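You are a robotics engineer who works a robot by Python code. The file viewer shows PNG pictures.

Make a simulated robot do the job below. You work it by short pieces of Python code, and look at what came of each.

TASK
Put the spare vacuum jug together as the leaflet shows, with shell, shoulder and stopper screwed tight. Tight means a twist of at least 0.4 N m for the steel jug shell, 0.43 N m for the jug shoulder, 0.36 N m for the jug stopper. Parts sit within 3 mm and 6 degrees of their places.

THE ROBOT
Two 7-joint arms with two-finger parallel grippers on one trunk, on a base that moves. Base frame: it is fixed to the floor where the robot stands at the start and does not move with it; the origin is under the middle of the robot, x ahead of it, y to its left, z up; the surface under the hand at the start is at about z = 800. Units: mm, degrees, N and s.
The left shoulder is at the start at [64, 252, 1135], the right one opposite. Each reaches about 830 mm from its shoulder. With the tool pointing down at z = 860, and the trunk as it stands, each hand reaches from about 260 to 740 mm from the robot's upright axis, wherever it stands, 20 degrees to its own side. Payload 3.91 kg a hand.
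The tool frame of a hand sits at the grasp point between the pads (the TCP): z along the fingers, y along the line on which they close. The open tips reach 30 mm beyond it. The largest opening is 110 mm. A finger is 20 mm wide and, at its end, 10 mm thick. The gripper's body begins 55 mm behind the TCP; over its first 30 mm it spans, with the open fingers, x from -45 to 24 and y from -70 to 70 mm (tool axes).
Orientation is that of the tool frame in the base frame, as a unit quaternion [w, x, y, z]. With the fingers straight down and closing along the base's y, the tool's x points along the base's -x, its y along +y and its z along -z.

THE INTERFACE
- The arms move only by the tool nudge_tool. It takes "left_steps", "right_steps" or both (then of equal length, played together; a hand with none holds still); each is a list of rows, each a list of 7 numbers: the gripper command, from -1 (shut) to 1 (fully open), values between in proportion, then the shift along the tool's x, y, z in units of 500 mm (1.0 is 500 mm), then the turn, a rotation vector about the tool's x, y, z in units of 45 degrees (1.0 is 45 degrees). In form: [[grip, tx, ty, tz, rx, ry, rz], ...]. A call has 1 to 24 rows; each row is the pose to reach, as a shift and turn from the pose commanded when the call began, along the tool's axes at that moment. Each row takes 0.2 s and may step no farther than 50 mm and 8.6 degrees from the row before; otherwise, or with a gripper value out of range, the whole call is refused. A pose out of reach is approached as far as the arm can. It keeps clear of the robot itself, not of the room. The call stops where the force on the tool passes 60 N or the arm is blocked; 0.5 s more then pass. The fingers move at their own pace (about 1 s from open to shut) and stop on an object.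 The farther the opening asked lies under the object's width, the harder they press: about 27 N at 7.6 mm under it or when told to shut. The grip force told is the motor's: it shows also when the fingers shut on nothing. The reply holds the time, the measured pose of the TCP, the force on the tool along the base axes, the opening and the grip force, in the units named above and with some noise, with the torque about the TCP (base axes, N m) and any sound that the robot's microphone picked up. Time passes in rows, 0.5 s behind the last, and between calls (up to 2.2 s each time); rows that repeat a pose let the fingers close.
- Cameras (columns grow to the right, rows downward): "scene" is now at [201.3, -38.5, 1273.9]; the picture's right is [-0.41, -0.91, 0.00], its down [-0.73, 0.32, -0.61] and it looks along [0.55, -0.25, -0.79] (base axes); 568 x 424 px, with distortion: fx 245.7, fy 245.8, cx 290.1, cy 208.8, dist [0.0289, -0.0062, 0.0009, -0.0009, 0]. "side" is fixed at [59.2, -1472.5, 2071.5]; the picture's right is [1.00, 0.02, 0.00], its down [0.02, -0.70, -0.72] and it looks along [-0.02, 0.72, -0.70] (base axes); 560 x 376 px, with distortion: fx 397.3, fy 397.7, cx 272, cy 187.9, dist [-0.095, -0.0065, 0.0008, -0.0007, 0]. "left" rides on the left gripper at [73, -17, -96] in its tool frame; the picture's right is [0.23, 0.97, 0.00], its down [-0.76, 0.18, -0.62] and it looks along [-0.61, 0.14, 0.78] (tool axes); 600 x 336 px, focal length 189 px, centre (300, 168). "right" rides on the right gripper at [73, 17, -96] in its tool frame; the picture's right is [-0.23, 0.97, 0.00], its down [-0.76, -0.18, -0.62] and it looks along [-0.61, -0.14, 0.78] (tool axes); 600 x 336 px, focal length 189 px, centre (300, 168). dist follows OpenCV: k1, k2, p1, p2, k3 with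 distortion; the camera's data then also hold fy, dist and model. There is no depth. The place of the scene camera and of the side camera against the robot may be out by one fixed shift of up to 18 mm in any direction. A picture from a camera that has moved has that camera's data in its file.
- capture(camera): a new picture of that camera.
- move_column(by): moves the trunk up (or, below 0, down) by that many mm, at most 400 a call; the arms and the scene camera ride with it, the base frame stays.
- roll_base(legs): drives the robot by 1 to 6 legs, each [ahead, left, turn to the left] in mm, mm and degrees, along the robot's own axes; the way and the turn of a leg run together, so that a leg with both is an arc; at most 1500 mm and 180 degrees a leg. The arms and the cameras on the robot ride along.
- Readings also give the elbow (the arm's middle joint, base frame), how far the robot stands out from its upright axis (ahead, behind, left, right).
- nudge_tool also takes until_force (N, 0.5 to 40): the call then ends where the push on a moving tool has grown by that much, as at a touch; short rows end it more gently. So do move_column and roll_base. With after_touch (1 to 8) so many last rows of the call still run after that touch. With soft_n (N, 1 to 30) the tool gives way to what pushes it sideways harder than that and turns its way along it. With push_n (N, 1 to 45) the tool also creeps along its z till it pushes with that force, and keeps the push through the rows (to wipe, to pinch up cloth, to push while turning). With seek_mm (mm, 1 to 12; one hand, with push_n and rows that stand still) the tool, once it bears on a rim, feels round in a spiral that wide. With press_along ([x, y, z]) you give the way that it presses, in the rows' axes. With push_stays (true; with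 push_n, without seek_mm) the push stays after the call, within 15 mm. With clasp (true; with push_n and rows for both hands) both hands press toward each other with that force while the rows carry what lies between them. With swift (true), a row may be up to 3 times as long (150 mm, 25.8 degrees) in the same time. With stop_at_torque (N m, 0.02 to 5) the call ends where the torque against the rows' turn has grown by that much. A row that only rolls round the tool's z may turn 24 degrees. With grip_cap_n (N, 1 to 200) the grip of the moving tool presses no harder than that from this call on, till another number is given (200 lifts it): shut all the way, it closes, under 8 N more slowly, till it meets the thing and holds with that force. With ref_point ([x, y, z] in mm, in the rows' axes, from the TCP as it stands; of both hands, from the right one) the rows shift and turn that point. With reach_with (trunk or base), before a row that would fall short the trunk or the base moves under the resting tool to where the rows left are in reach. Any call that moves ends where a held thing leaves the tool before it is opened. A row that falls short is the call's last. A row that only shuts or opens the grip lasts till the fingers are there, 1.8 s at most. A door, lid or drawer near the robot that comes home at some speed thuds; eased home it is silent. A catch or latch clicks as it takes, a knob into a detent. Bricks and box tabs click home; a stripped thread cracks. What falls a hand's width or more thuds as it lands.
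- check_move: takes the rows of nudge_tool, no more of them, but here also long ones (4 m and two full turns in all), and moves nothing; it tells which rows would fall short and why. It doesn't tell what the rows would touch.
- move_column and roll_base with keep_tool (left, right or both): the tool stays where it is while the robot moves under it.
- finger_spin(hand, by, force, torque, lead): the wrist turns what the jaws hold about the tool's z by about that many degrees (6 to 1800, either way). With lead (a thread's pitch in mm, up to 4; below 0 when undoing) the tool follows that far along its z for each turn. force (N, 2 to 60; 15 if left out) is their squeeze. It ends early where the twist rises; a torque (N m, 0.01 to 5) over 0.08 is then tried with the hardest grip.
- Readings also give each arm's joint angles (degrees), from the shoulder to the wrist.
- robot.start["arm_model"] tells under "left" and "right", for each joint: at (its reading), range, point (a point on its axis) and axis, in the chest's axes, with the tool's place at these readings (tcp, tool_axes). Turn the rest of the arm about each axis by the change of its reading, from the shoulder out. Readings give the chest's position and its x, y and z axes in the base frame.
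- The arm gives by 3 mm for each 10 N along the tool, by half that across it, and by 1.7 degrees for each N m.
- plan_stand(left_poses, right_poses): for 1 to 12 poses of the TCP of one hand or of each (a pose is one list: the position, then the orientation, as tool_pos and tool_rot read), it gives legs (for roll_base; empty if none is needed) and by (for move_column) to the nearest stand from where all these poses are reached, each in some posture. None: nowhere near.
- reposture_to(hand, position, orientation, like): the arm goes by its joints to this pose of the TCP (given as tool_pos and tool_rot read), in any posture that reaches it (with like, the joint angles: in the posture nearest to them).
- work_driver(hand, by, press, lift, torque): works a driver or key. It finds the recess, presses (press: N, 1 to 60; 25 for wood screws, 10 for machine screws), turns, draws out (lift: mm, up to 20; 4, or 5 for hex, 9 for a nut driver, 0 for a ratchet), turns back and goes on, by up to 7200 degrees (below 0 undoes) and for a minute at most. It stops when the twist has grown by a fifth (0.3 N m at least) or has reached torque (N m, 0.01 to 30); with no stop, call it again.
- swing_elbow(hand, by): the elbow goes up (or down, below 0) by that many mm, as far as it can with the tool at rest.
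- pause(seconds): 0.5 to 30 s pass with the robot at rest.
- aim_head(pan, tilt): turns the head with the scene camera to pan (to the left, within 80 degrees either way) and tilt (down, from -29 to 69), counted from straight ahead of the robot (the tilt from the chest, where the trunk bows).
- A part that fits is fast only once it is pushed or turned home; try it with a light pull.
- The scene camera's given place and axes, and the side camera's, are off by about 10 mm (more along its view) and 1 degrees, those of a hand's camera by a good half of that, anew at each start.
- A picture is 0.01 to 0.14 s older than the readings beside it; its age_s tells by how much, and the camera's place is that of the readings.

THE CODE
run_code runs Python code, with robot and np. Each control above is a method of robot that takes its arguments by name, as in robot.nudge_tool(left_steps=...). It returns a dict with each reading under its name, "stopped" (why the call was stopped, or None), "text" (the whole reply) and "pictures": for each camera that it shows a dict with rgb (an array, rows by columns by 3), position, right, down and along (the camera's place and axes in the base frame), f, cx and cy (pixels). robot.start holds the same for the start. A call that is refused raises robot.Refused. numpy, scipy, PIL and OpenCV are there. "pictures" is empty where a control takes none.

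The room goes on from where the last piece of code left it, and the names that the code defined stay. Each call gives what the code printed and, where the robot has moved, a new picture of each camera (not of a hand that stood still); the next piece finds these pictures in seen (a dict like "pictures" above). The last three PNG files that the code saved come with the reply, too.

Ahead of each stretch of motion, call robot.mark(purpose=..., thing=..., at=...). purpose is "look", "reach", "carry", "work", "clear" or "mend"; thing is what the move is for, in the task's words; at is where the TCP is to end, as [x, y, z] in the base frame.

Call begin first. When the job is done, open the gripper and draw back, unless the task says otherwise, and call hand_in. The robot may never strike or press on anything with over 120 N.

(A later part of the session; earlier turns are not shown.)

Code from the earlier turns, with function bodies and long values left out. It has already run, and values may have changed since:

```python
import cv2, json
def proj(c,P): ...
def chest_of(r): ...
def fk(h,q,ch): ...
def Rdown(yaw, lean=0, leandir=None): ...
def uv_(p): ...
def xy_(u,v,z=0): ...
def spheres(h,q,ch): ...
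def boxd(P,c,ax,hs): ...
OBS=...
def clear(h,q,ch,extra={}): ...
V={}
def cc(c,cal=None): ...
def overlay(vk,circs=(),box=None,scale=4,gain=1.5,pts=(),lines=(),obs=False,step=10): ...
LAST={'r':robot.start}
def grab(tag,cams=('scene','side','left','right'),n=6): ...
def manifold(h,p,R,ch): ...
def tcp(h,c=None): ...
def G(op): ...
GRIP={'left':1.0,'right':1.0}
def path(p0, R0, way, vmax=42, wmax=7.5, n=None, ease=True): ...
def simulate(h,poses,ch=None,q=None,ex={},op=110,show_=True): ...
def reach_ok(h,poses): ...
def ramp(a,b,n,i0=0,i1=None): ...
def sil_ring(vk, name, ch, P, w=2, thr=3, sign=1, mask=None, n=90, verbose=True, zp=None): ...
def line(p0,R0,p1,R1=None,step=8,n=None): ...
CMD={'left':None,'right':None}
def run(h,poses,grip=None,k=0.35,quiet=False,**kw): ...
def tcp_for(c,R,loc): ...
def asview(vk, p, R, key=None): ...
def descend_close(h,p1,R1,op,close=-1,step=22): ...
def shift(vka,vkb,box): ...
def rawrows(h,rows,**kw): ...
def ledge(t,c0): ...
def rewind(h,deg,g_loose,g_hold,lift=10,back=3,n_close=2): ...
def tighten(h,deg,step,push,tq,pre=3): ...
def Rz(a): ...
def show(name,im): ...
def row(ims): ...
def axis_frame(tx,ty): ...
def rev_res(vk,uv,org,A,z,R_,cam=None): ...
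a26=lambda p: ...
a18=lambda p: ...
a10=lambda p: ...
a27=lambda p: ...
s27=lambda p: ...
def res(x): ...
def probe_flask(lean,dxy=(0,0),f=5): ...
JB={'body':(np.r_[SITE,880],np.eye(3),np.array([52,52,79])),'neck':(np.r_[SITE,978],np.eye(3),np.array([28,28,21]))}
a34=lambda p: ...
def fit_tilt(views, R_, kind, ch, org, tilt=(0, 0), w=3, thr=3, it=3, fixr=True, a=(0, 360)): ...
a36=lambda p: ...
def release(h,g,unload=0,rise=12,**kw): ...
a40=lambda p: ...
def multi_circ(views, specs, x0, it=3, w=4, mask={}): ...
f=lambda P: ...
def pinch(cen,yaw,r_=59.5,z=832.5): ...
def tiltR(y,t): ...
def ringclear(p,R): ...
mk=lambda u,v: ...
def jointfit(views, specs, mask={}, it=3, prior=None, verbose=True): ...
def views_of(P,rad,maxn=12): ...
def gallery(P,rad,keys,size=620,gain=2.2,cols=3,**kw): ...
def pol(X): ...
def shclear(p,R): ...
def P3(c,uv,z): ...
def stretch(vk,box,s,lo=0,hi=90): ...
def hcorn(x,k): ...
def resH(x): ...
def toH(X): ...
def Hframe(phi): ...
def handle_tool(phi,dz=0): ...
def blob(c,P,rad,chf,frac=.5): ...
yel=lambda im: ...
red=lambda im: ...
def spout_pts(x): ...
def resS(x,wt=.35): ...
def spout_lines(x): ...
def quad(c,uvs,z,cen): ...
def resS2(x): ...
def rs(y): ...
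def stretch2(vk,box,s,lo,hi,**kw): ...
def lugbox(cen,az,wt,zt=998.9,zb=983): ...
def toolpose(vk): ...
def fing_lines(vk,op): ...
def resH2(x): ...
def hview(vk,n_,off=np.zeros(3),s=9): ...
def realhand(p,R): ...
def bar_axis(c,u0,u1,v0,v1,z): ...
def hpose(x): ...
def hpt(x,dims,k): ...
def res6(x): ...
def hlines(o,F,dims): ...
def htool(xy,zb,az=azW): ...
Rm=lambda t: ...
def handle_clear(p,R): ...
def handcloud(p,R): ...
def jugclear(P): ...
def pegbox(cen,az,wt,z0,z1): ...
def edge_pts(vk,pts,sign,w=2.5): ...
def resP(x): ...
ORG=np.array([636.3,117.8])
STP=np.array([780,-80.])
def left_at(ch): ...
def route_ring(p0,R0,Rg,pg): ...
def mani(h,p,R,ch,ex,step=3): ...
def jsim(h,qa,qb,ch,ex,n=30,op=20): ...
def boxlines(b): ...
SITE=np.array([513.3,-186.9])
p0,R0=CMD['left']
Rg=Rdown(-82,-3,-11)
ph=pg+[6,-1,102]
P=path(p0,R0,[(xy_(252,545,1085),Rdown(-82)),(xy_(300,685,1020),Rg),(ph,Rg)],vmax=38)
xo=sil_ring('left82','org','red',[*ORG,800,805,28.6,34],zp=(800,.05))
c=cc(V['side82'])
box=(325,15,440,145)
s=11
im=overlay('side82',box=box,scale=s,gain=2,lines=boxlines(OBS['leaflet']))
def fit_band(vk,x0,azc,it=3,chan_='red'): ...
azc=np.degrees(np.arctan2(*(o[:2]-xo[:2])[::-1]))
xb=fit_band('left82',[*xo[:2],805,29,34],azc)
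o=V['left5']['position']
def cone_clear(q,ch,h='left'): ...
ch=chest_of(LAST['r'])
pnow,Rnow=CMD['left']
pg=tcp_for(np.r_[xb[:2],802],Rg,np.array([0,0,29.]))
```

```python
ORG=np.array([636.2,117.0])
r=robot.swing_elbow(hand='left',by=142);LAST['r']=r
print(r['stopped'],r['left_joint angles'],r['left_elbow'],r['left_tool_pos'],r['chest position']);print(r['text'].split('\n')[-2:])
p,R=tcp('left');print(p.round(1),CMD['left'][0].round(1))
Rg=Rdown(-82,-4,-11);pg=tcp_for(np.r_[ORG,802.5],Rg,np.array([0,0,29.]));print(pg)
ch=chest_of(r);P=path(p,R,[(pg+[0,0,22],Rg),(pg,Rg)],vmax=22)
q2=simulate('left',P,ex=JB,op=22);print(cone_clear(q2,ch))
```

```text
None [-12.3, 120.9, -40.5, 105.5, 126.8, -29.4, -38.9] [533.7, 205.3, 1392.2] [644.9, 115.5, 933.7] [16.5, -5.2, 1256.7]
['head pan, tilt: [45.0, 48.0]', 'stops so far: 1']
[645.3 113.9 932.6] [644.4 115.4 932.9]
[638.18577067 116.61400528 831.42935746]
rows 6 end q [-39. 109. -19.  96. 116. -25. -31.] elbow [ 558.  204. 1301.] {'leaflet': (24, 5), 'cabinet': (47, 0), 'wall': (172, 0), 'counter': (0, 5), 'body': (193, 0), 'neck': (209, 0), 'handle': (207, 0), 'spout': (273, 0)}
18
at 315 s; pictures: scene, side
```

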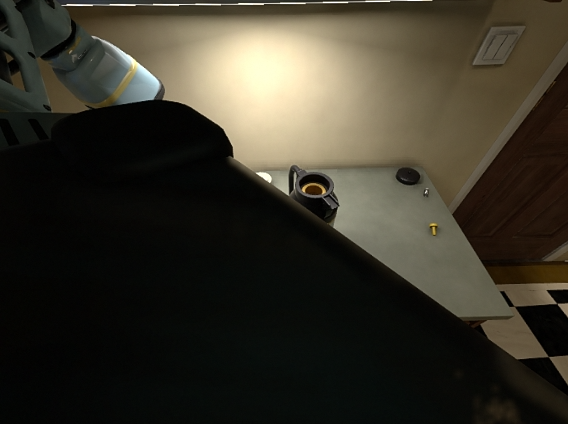

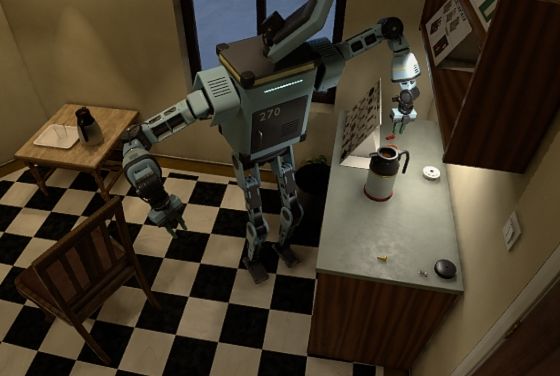

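```python
CMD['left']=(np.array([644.6,114.8,932.8]),CMD['left'][1])
p,R=CMD['left']
P=path(p,R,[(pg+[0,0,18],Rg)],vmax=24)
r=run('left',P)
ch=chest_of(r);q2=simulate('left',line(*CMD['left'],pg,Rg),ex=JB,op=22);print(cone_clear(q2,ch))
grab('83',('left','side'))
o=V['left83']['position'];azc=np.degrees(np.arctan2(*(o[:2]-ORG)[::-1]))
xb=fit_band('left83',[*ORG,805.5,28.7,33.7],azc)
show('a.png',stretch2('left83',(220,20,400,190),9,0,255,circs=[(*xb[:2],xb[2],xb[3]),(*xb[:2],xb[2],xb[4]),(*xb[:2],800,xb[3]),(*xb[:2],800,xb[4])]))
```

```text
t 316.8 left tcp [636.9 116.7 848.7] err [-1.3  0.1 -0.8] [ 0.  -0.3  0.1] rd-cam [1.1 0.7 1.8]
  F [0.8, -0.2, 0.0] T [-0.01, 0.0, 0.01] open 22.8 grip 0.0 q [-32, 112, -26, 99, 118, -25, -32] elbow [552, 199, 1321]
  | left joints allow a turn about the tool's z of: [140.0, -240.0]
rows 3 end q [-38. 109. -20.  96. 116. -25. -32.] elbow [ 558.  203. 1302.] {'leaflet': (25, 2), 'cabinet': (63, 1), 'wall': (176, 2), 'counter': (0, 2), 'body': (194, 0), 'neck': (214, 0), 'handle': (208, 0), 'spout': (283, 0)}
18
[635.52 118.8  806.42  28.46  33.14] [60, 35, 60, 31, 60, 30] [-0.13, -0.09, -0.02, 0.02, 0.08, -0.02] 0.33
at 317 s; pictures: scene, left, side, a.png
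```

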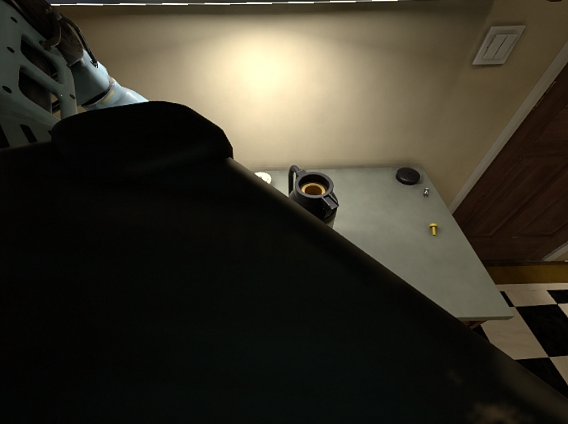

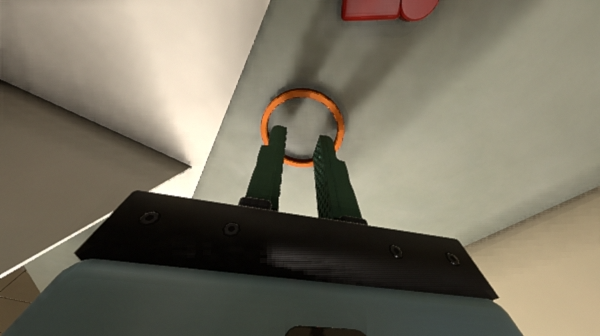

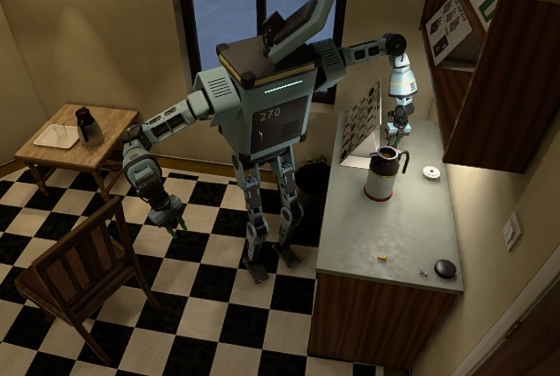

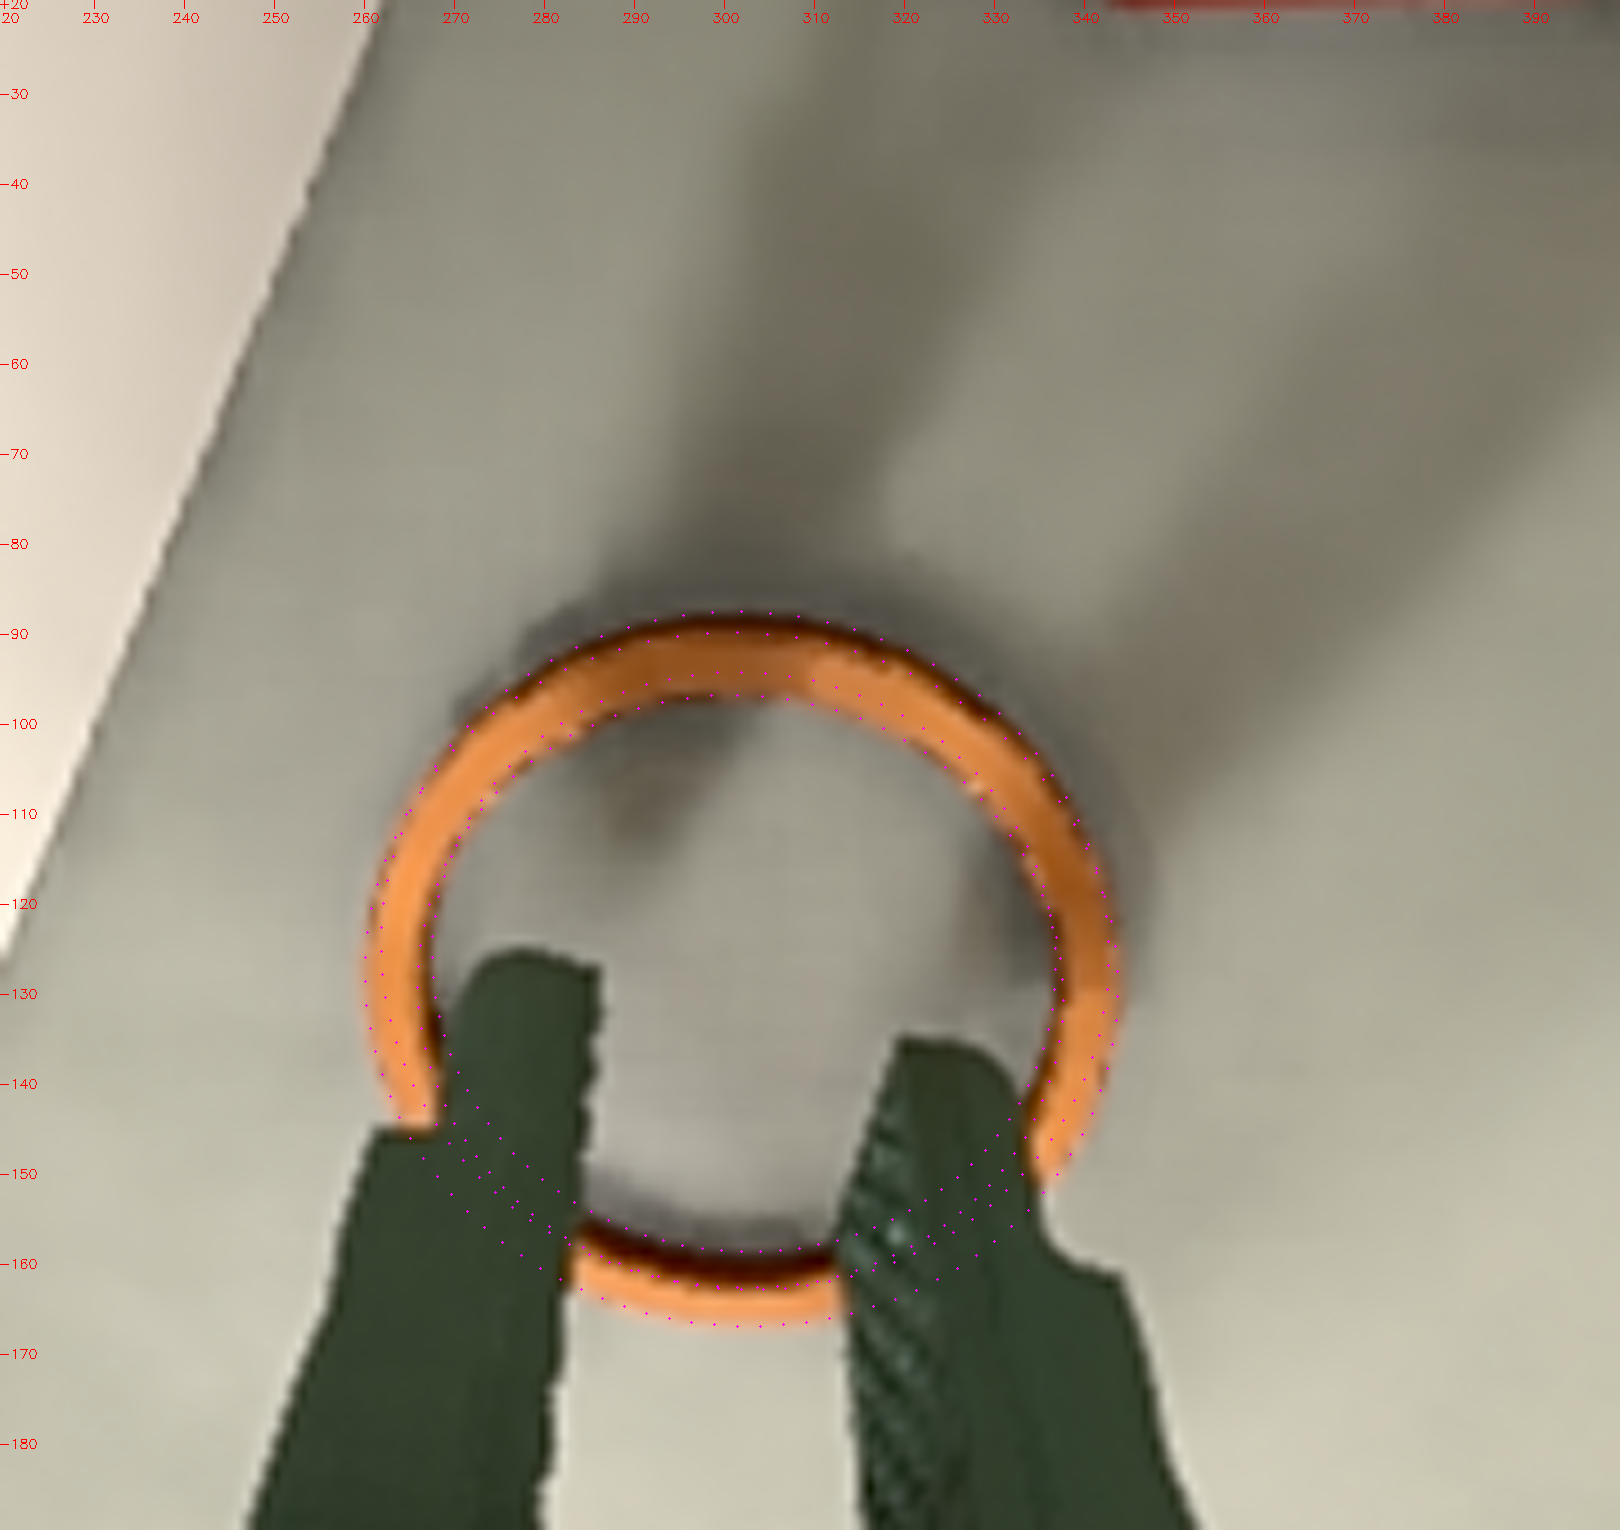

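```python
pg=tcp_for(np.r_[635.9,117.6,802.5],Rg,np.array([0,0,29.]));pg[2]=830.6
r=descend_close('left',pg,Rg,G(22),close=G(44),step=8)
grab('84',('left','side'))
show('a.png',stretch2('left84',(220,50,400,210),9,0,255))
```

```text
t 322.9 left tcp [636.7 116.8 831.5] err [-1.2 -0.4  0.9] [ 0.3  0.1 -0. ] rd-cam [ 1.2  0.5 -0.2]
  F [0.7, -0.1, -0.3] T [0.02, 0.0, 0.01] open 36.9 grip 0.1 q [-38, 110, -20, 96, 118, -25, -33] elbow [558, 200, 1305]
  | left joints allow a turn about the tool's z of: [140.0, -240.0]
at 324 s; pictures: scene, left, side, a.png
```

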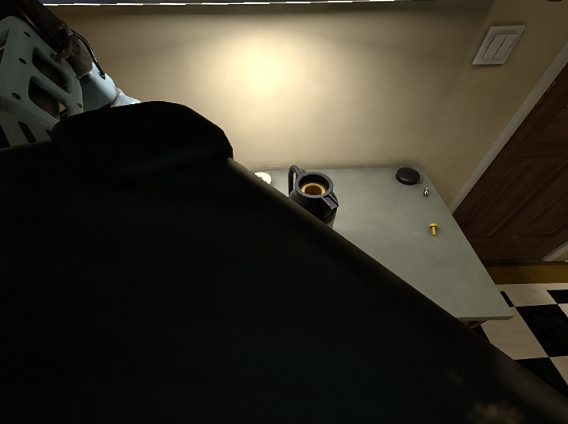

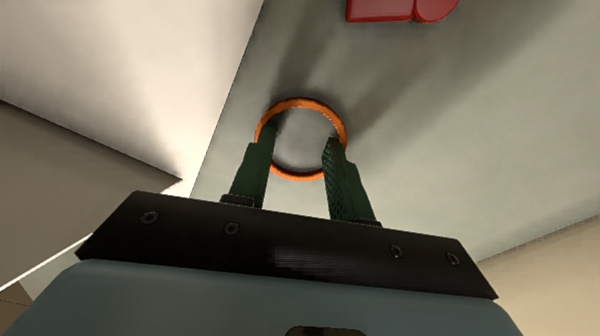

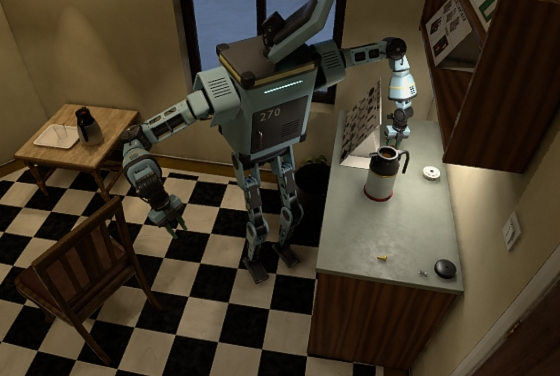

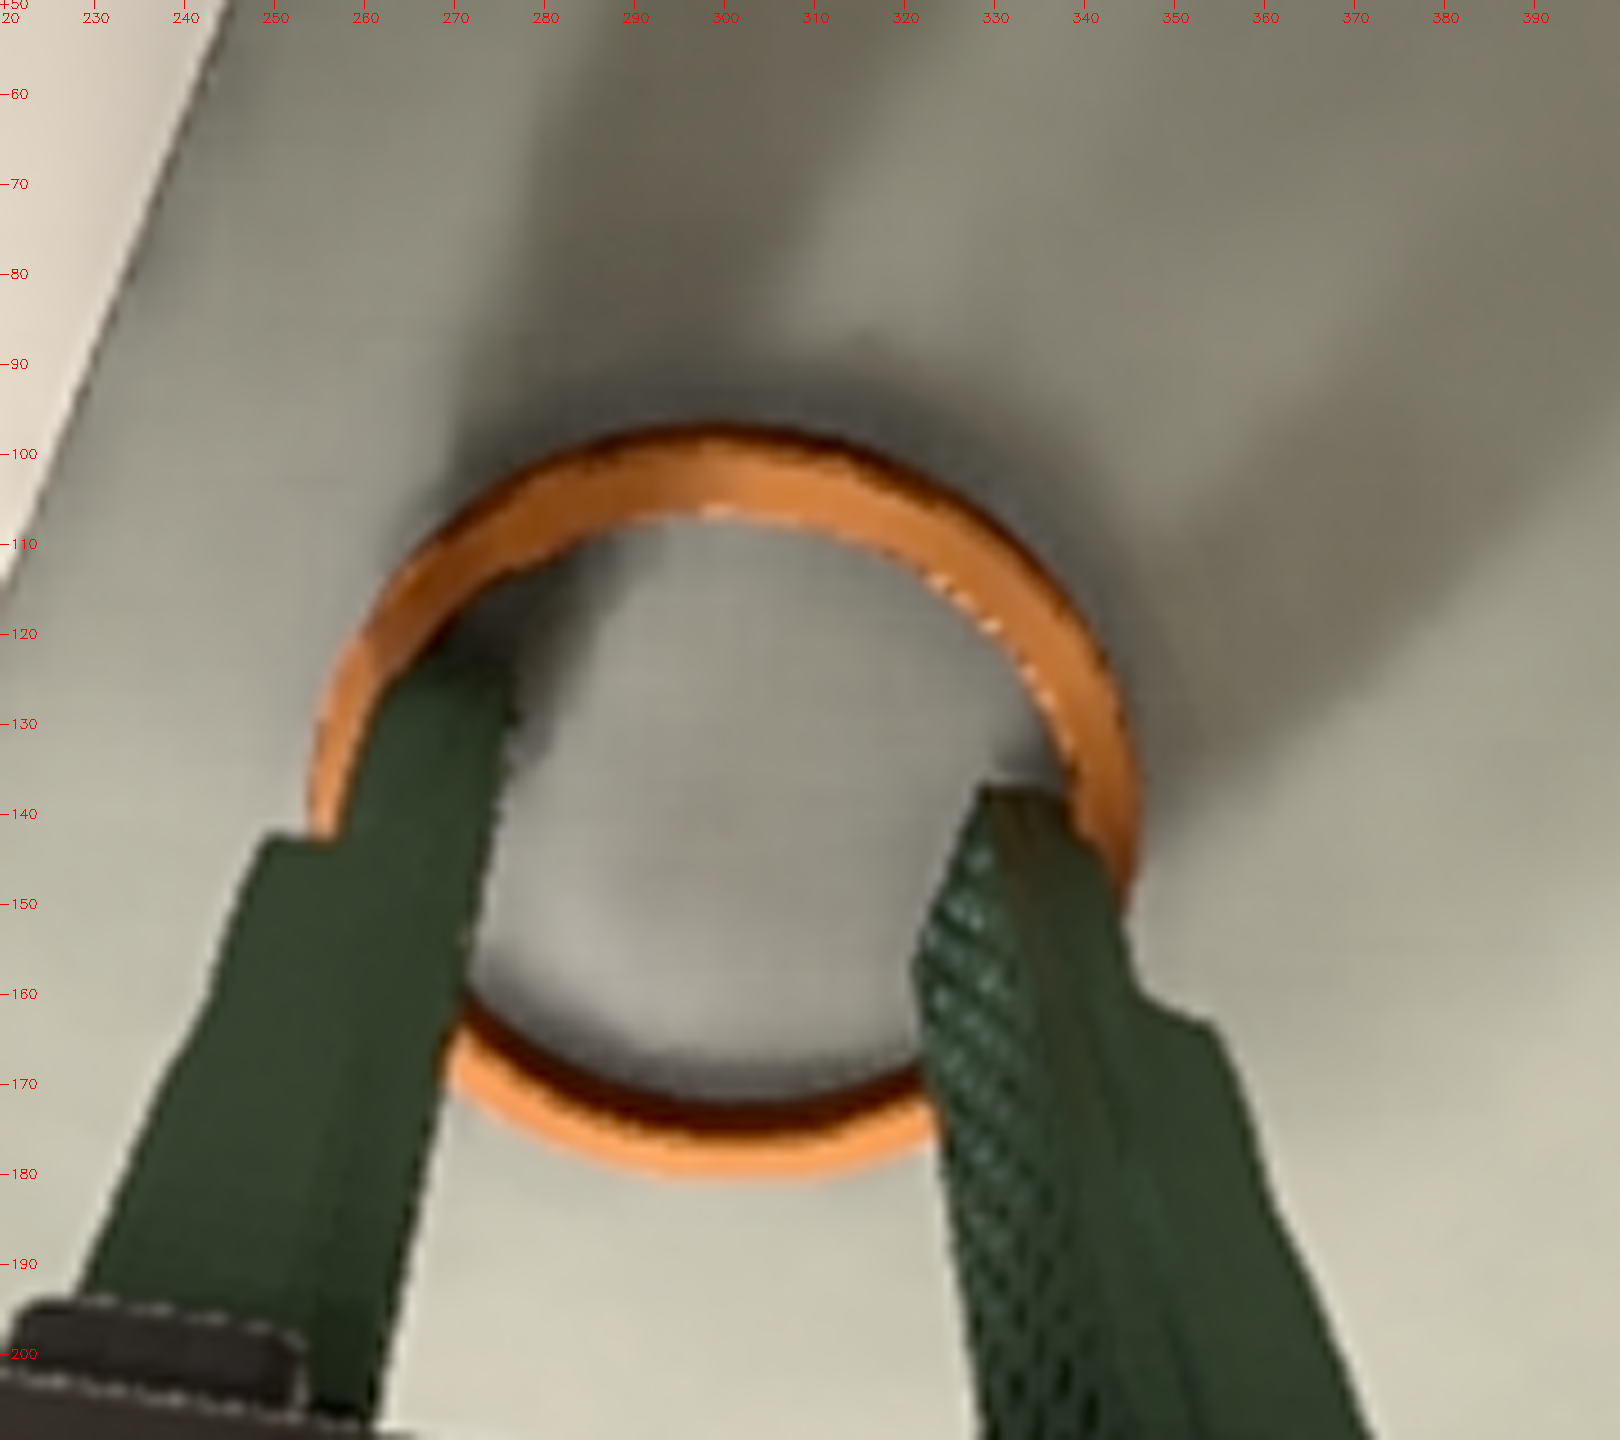

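```python
p0,R0=CMD['left'];ph=p0+[6,-4,100]
P=path(p0,R0,[(p0+[0,0,20],Rg),(ph,Rg)],vmax=28)
q=simulate('left',P,ex=JB,op=37)
robot.mark(purpose='carry',thing='orange sealing ring',at=[*SITE,1034])
r=run('left',P)
grab('85',('left',))
print(shift('left84','left85',(285,92,320,112)),shift('left84','left85',(280,168,315,184)))
show('a.png',stretch2('left85',(220,50,400,210),9,0,255))
ch=chest_of(r);mani('left',*CMD['left'],ch,JB,2)
```

```text
rows 5 end q [-13. 121. -40. 105. 128. -30. -40.] elbow [ 533.  204. 1387.] {'leaflet': (30, 0), 'cabinet': (41, 4), 'wall': (170, 4), 'counter': (15, 0), 'body': (192, 3), 'neck': (208, 4), 'handle': (205, 4), 'spout': (272, 4)}
t 325.9 left tcp [642.5 114.6 932.1] err [-0.9  1.5  1.1] [0.1 0.  0. ] rd-cam [0.4 0.  0. ]
  F [0.1, 0.6, -0.7] T [0.0, 0.01, 0.02] open 36.9 grip 0.1 q [-14, 120, -39, 105, 128, -30, -40] elbow [533, 203, 1388]
  | left joints allow a turn about the tool's z of: [140.0, -240.0]
[-0.13  1.92] [1.27 1.83]
     ([157, 126, -141, 105, 63, -102, -32], 1087, [50, 948], {'leaflet': -29})
     ([148, 120, -140, 105, 70, -94, -29], 1126, [60, 965], {'leaflet': -10})
     ([137, 114, -137, 105, 76, -86, -27], 1164, [70, 974], {'leaflet': 9})
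     ([125, 110, -131, 105, 80, -80, -25], 1195, [80, 976], {'leaflet': 21})
     ([113, 107, -124, 105, 83, -75, -24], 1220, [88, 975], {'leaflet': 31})
     ([101, 105, -115, 105, 86, -71, -24], 1239, [95, 971], {'leaflet': 39})
     ([88, 104, -106, 105, 89, -67, -24], 1255, [101, 967], {'leaflet': 46})
     ([76, 103, -97, 105, 91, -64, -24], 1269, [107, 963], {'leaflet': 46})
     ([64, 103, -87, 105, 93, -61, -24], 1282, [112, 957], {'leaflet': 46})
     ([51, 104, -77, 105, 95, -58, -24], 1295, [118, 951], {'leaflet': 46})
     ([39, 104, -68, 105, 98, -55, -25], 1308, [123, 943], {'leaflet': 46})
     ([27, 106, -59, 105, 101, -51, -25], 1323, [130, 932], {'leaflet': 46})
     ([15, 109, -51, 105, 105, -46, -27], 1340, [138, 918], {'leaflet': 46, 'cabinet': 67})
     ([3, 112, -45, 105, 111, -41, -29], 1358, [148, 898], {'leaflet': 46, 'cabinet': 58})
     ([-7, 116, -41, 105, 119, -35, -34], 1375, [158, 873], {'leaflet': 46, 'cabinet': 48})
     ([-14, 121, -39, 105, 129, -30, -40], 1388, [168, 846], {'leaflet': 46, 'cabinet': 40})
     ([-20, 125, -39, 105, 140, -26, -49], 1397, [175, 821], {'leaflet': 46, 'cabinet': 35})
     ([-25, 128, -39, 105, 152, -23, -58], 1402, [181, 800], {'leaflet': 46, 'cabinet': 31})
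     ([-28, 131, -39, 105, 163, -22, -67], 1404, [186, 781], {'leaflet': 46, 'cabinet': 28})
at 327 s; pictures: scene, left, side, a.png
```

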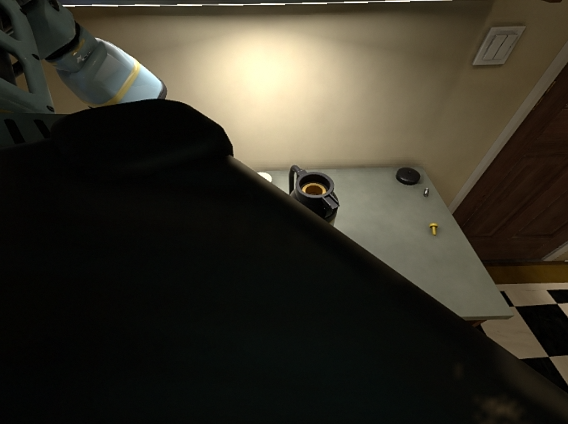

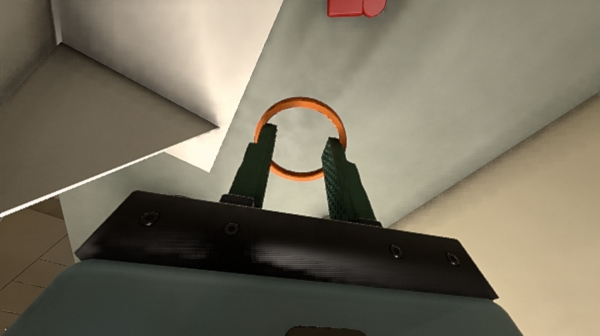

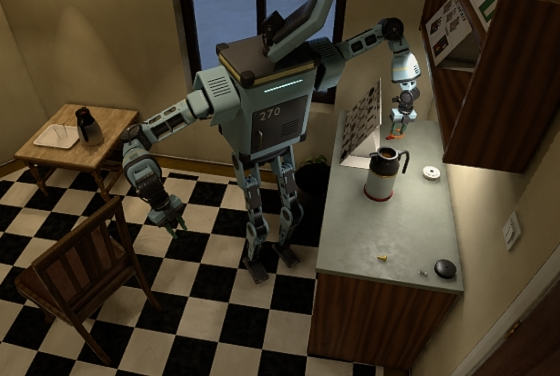

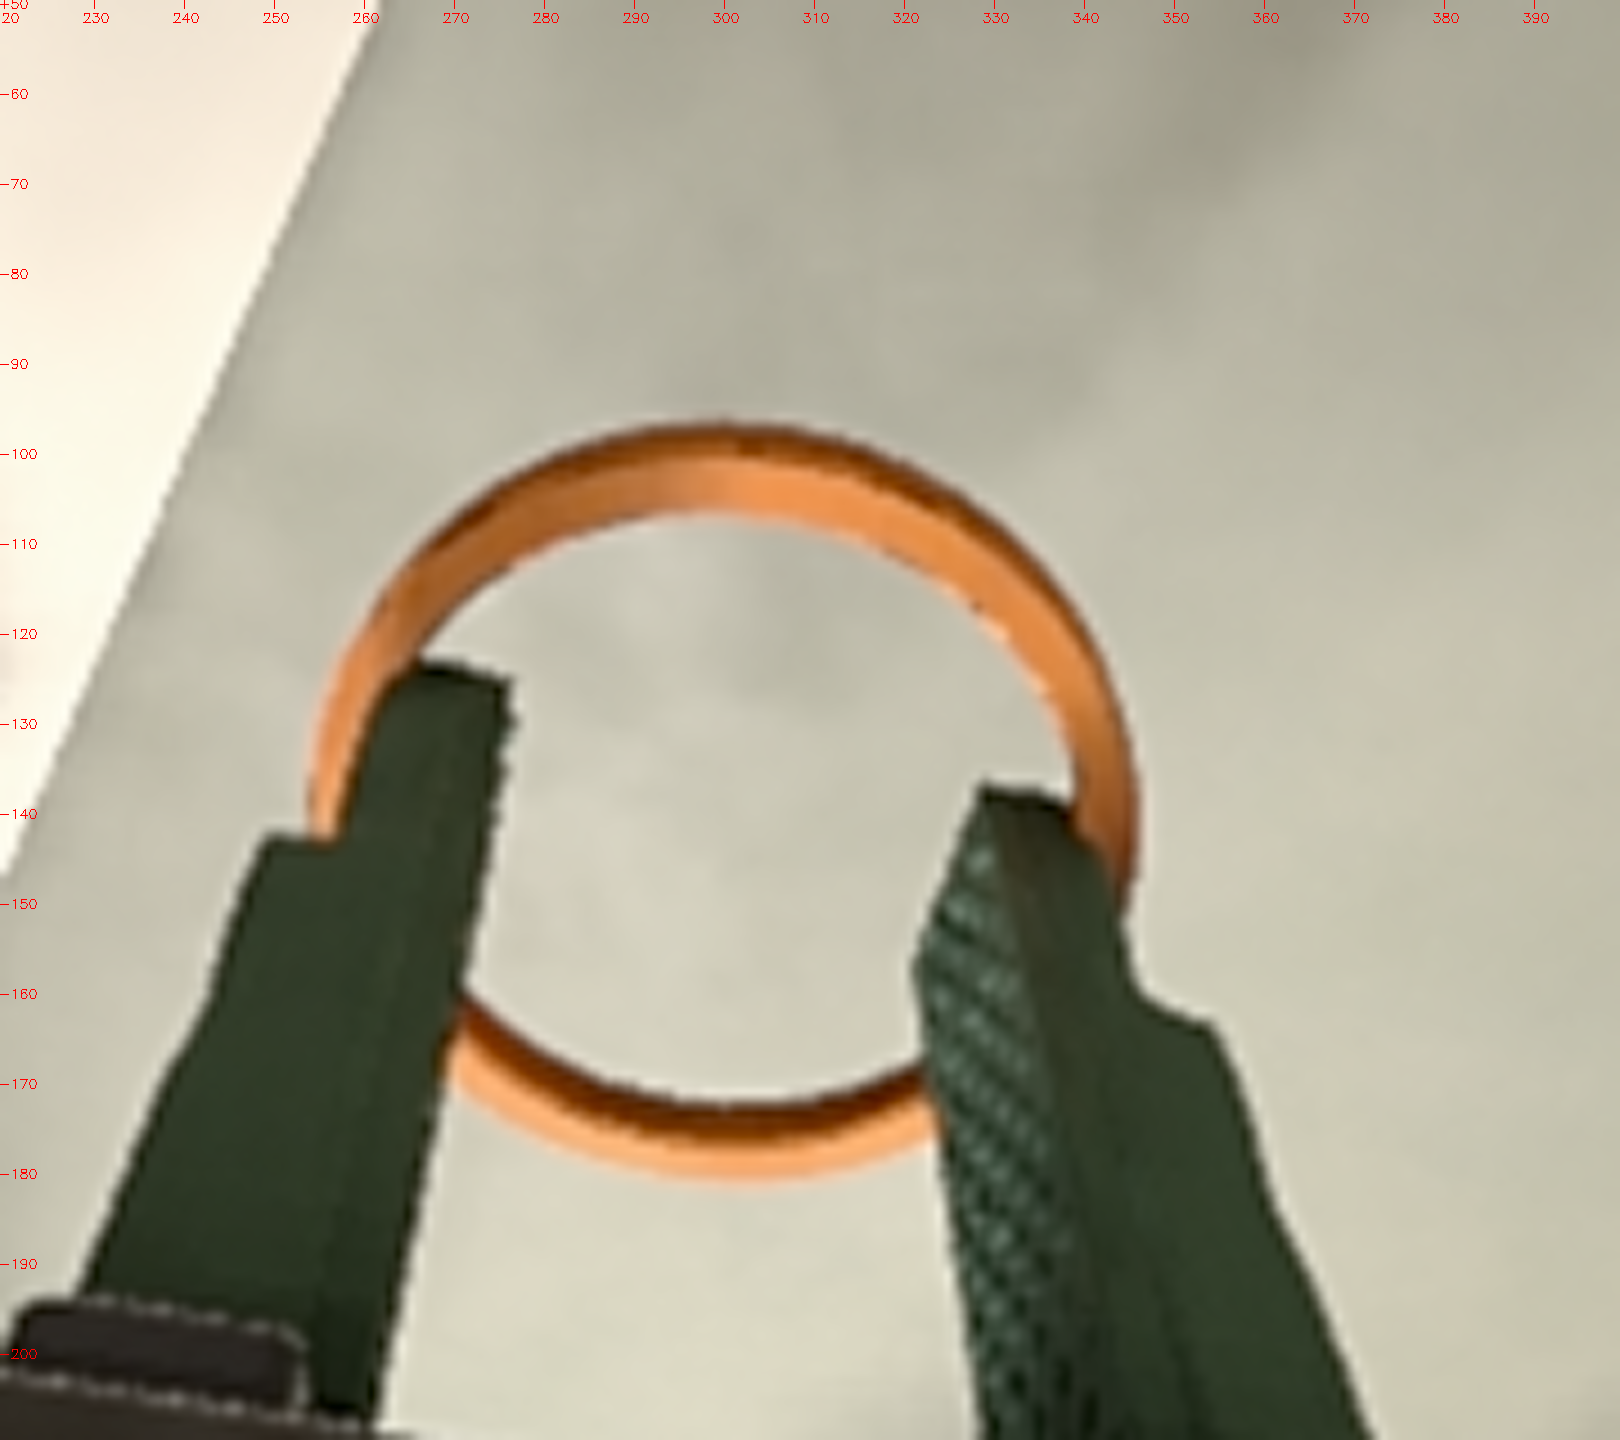

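```python
pG=np.array([637.3,117.0,831.2]);asview('left85',pG,Rg,key='left85t')
o=V['left85t']['position'];azc=np.degrees(np.arctan2(*(o[:2]-ORG)[::-1]))
sp=[('-','R',3,(azc-50,azc+50),2,4),('-','red',3,(azc+150,azc+210),2,4),('+','red',3,(azc-55,azc+55),2,3),('+','R',3,(azc+150,azc+210),2,3),('+','B',3,(azc-55,azc+55),800.,4),('-','B',3,(azc+150,azc+210),800.,3),('+','B',3,(azc-105,azc-80),2,4),('+','B',3,(azc+80,azc+100),2,4)]
xb=multi_circ(['left85t'],sp,[635.5,117.2,805.8,28.7,33.6],w=2)
show('a.png',stretch2('left85t',(245,85,360,190),14,0,255,circs=[(*xb[:2],xb[2],xb[3]),(*xb[:2],xb[2],xb[4]),(*xb[:2],800,xb[3]),(*xb[:2],800,xb[4])]))
locO=Rg.T@(np.r_[xb[:2],800]-pG);print('ring bottom centre in tool',locO.round(2))
ch=chest_of(LAST['r']);p0,R0=CMD['left'];M=manifold('left',p0,R0,ch)
pj=tcp_for(np.r_[SITE,1040],Rg,locO)
PO=path(p0,R0,[(xy_(298,675,1025),Rg),(xy_(262,550,1085),Rg),(pj,Rg)],vmax=36)
for ez in(1255,1285,1310):
    q=min(M,key=lambda q:abs(fk('left',q,ch)[2][3][2]-ez));print(ez)
    q=simulate('left',PO,q=q,ex=JB,op=37)
    Rt=Rdown(-11);ps=np.r_[STP,845]
    P=path(pj,Rg,[(xy_(270,560,1075),Rdown(-65)),(xy_(380,625,980),Rdown(-30)),(ps+[0,0,50],Rt),(ps,Rt)])
    q=simulate('left',P,q=q,ex=JB,op=100)
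    P=path(ps,Rt,[(ps+[0,0,50],Rt),(xy_(380,630,985),Rt),(xy_(270,570,1085),Rt),(pj+[0,0,20],Rt)])
    q=simulate('left',P,q=q,ex=JB,op=80)
```

```text
[635.82 117.52 806.74  28.84  33.18] [58, 60, 60, 60, 60, 60, 35, 37] [-0.52, -0.09, 0.07, -0.19, 0.18, 0.07, 0.35, 0.34] 0.36
ring bottom centre in tool [1.000e-02 6.600e-01 3.123e+01]
1255
rows 13 end q [ 99.  63. -89. 110.  94. -91.  22.] elbow [ 574.  115. 1256.] {'leaflet': (39, 1), 'cabinet': (14, 7), 'wall': (165, 2), 'counter': (114, 0), 'body': (69, 12), 'neck': (8, 12), 'handle': (23, 11), 'spout': (16, 12)}
rows 13 end q [ 76.  57. -97.  45. 100. -63.  33.] elbow [ 562.   91. 1171.] {'leaflet': (44, 12), 'cabinet': (21, 3), 'wall': (34, 10), 'counter': (15, 12), 'body': (55, 5), 'neck': (14, 0), 'handle': (18, 0), 'spout': (14, 0)}
rows 13 end q [103.  63. -91. 112.  93. -92.  96.] elbow [ 573.  115. 1267.] {'leaflet': (51, 9), 'cabinet': (18, 7), 'wall': (34, 0), 'counter': (39, 0), 'body': (74, 6), 'neck': (28, 9), 'handle': (28, 7), 'spout': (39, 12)}
1285
rows 13 end q [  80.   61.  -66.  110.   89. -100.   22.] elbow [ 570.  111. 1209.] {'leaflet': (39, 1), 'cabinet': (14, 7), 'wall': (165, 2), 'counter': (114, 0), 'body': (69, 12), 'neck': (8, 12), 'handle': (23, 11), 'spout': (16, 12)}
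rows 13 end q [ 64.  56. -71.  45.  84. -70.  34.] elbow [ 555.  100. 1145.] {'leaflet': (17, 12), 'cabinet': (21, 3), 'wall': (34, 10), 'counter': (15, 12), 'body': (55, 5), 'neck': (14, 0), 'handle': (18, 0), 'spout': (14, 0)}
rows 13 end q [  82.   61.  -64.  112.   86. -103.   96.] elbow [ 571.  108. 1214.] {'leaflet': (29, 0), 'cabinet': (18, 7), 'wall': (34, 0), 'counter': (39, 0), 'body': (74, 6), 'neck': (28, 9), 'handle': (28, 7), 'spout': (39, 12)}
1310
rows 13 end q [  64.   55.  -44.  110.   81. -111.   21.] elbow [ 558.   99. 1155.] {'leaflet': (28, 12), 'cabinet': (14, 7), 'wall': (165, 2), 'counter': (114, 0), 'body': (69, 12), 'neck': (8, 12), 'handle': (23, 11), 'spout': (16, 12)}
rows 13 end q [ 54.  52. -44.  45.  66. -77.  31.] elbow [ 542.  100. 1114.] {'leaflet': (-16, 12), 'cabinet': (21, 3), 'wall': (34, 10), 'counter': (15, 12), 'body': (55, 5), 'neck': (14, 0), 'handle': (18, 0), 'spout': (14, 0)}
rows 13 end q [  66.   55.  -43.  112.   79. -114.   94.] elbow [ 560.   94. 1162.] {'leaflet': (-7, 0), 'cabinet': (18, 7), 'wall': (34, 0), 'counter': (39, 0), 'body': (74, 6), 'neck': (28, 9), 'handle': (28, 7), 'spout': (39, 12)}
at 327 s; pictures: a.png
```

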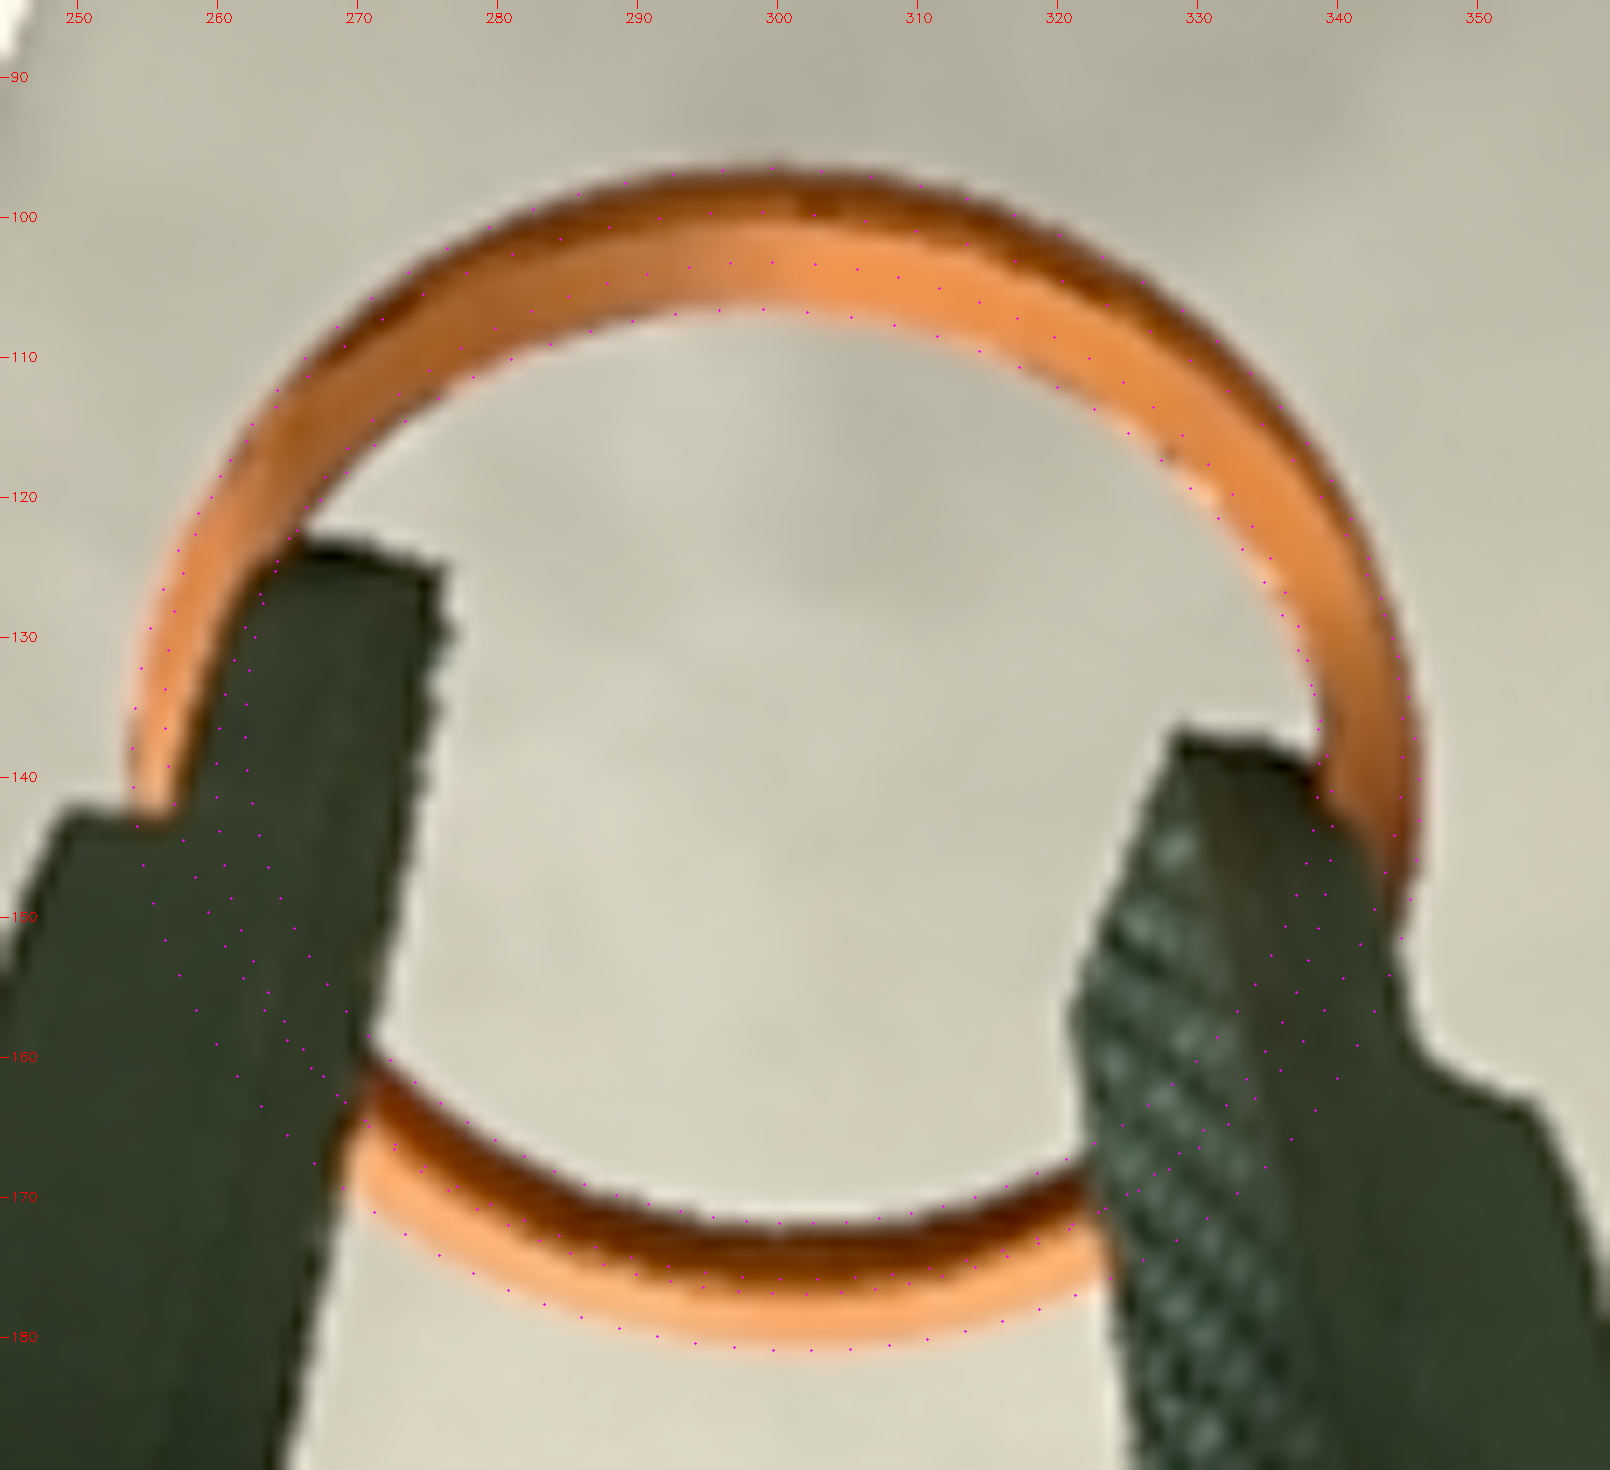

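```python
r=robot.swing_elbow(hand='left',by=-135);LAST['r']=r
print(r['stopped'],r['left_joint angles'],r['left_elbow'],r['left_tool_pos'])
p,R=tcp('left');CMD['left']=((p+CMD['left'][0])/2,CMD['left'][1])
p0,R0=CMD['left'];pj=tcp_for(np.r_[SITE,1041],Rg,locO)
PO=path(p0,R0,[(xy_(288,675,1015),Rg),(xy_(245,555,1082),Rg),(pj,Rg)],vmax=36)
q=simulate('left',PO,ex=JB,op=37)
print([ (np.r_[uv_(p),p[2]-31].round().astype(int).tolist()) for p,R in PO])
if abs(r['left_elbow'][2]-1255)<25 and reach_ok('left',PO):
    r=run('left',PO)
    grab('86',('left',));asview('left86',*CMD['left'],key='left86c')
    show('a.png',stretch2('left86c',(230,60,380,200),11,0,255,circs=[(*SITE,1025.5,34.3),(*SITE,1025.5,43.3)]))
```

```text
None [88.8, 104.1, -105.9, 105.1, 88.6, -67.4, -23.9] [490.5, 334.3, 1254.7] [643.2, 114.2, 932.6]
rows 12 end q [ 99.  63. -89. 110.  95. -91.  22.] elbow [ 574.  115. 1256.] {'leaflet': (31, 3), 'cabinet': (29, 6), 'wall': (169, 0), 'counter': (114, 0), 'body': (70, 11), 'neck': (9, 11), 'handle': (24, 10), 'spout': (17, 11)}
[[294, 765, 915], [294, 738, 938], [292, 710, 959], [289, 681, 980], [283, 653, 1000], [273, 626, 1021], [261, 598, 1039], [249, 567, 1050], [239, 533, 1051], [232, 498, 1049], [227, 472, 1044], [225, 460, 1041]]
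t 335.9 left tcp [ 514.9 -185.1 1071.6] err [ 0.1  2.3 -0.6] [ 0.1  0.  -0. ] rd-cam [-0.4 -0.1  1.9]
  F [0.8, 0.4, -0.8] T [0.01, -0.01, 0.01] open 36.9 grip 0.1 q [99, 64, -90, 110, 95, -91, 22] elbow [576, 119, 1258]
  | left joints allow a turn about the tool's z of: [190.0, -150.0]
at 337 s; pictures: scene, left, side, a.png
```

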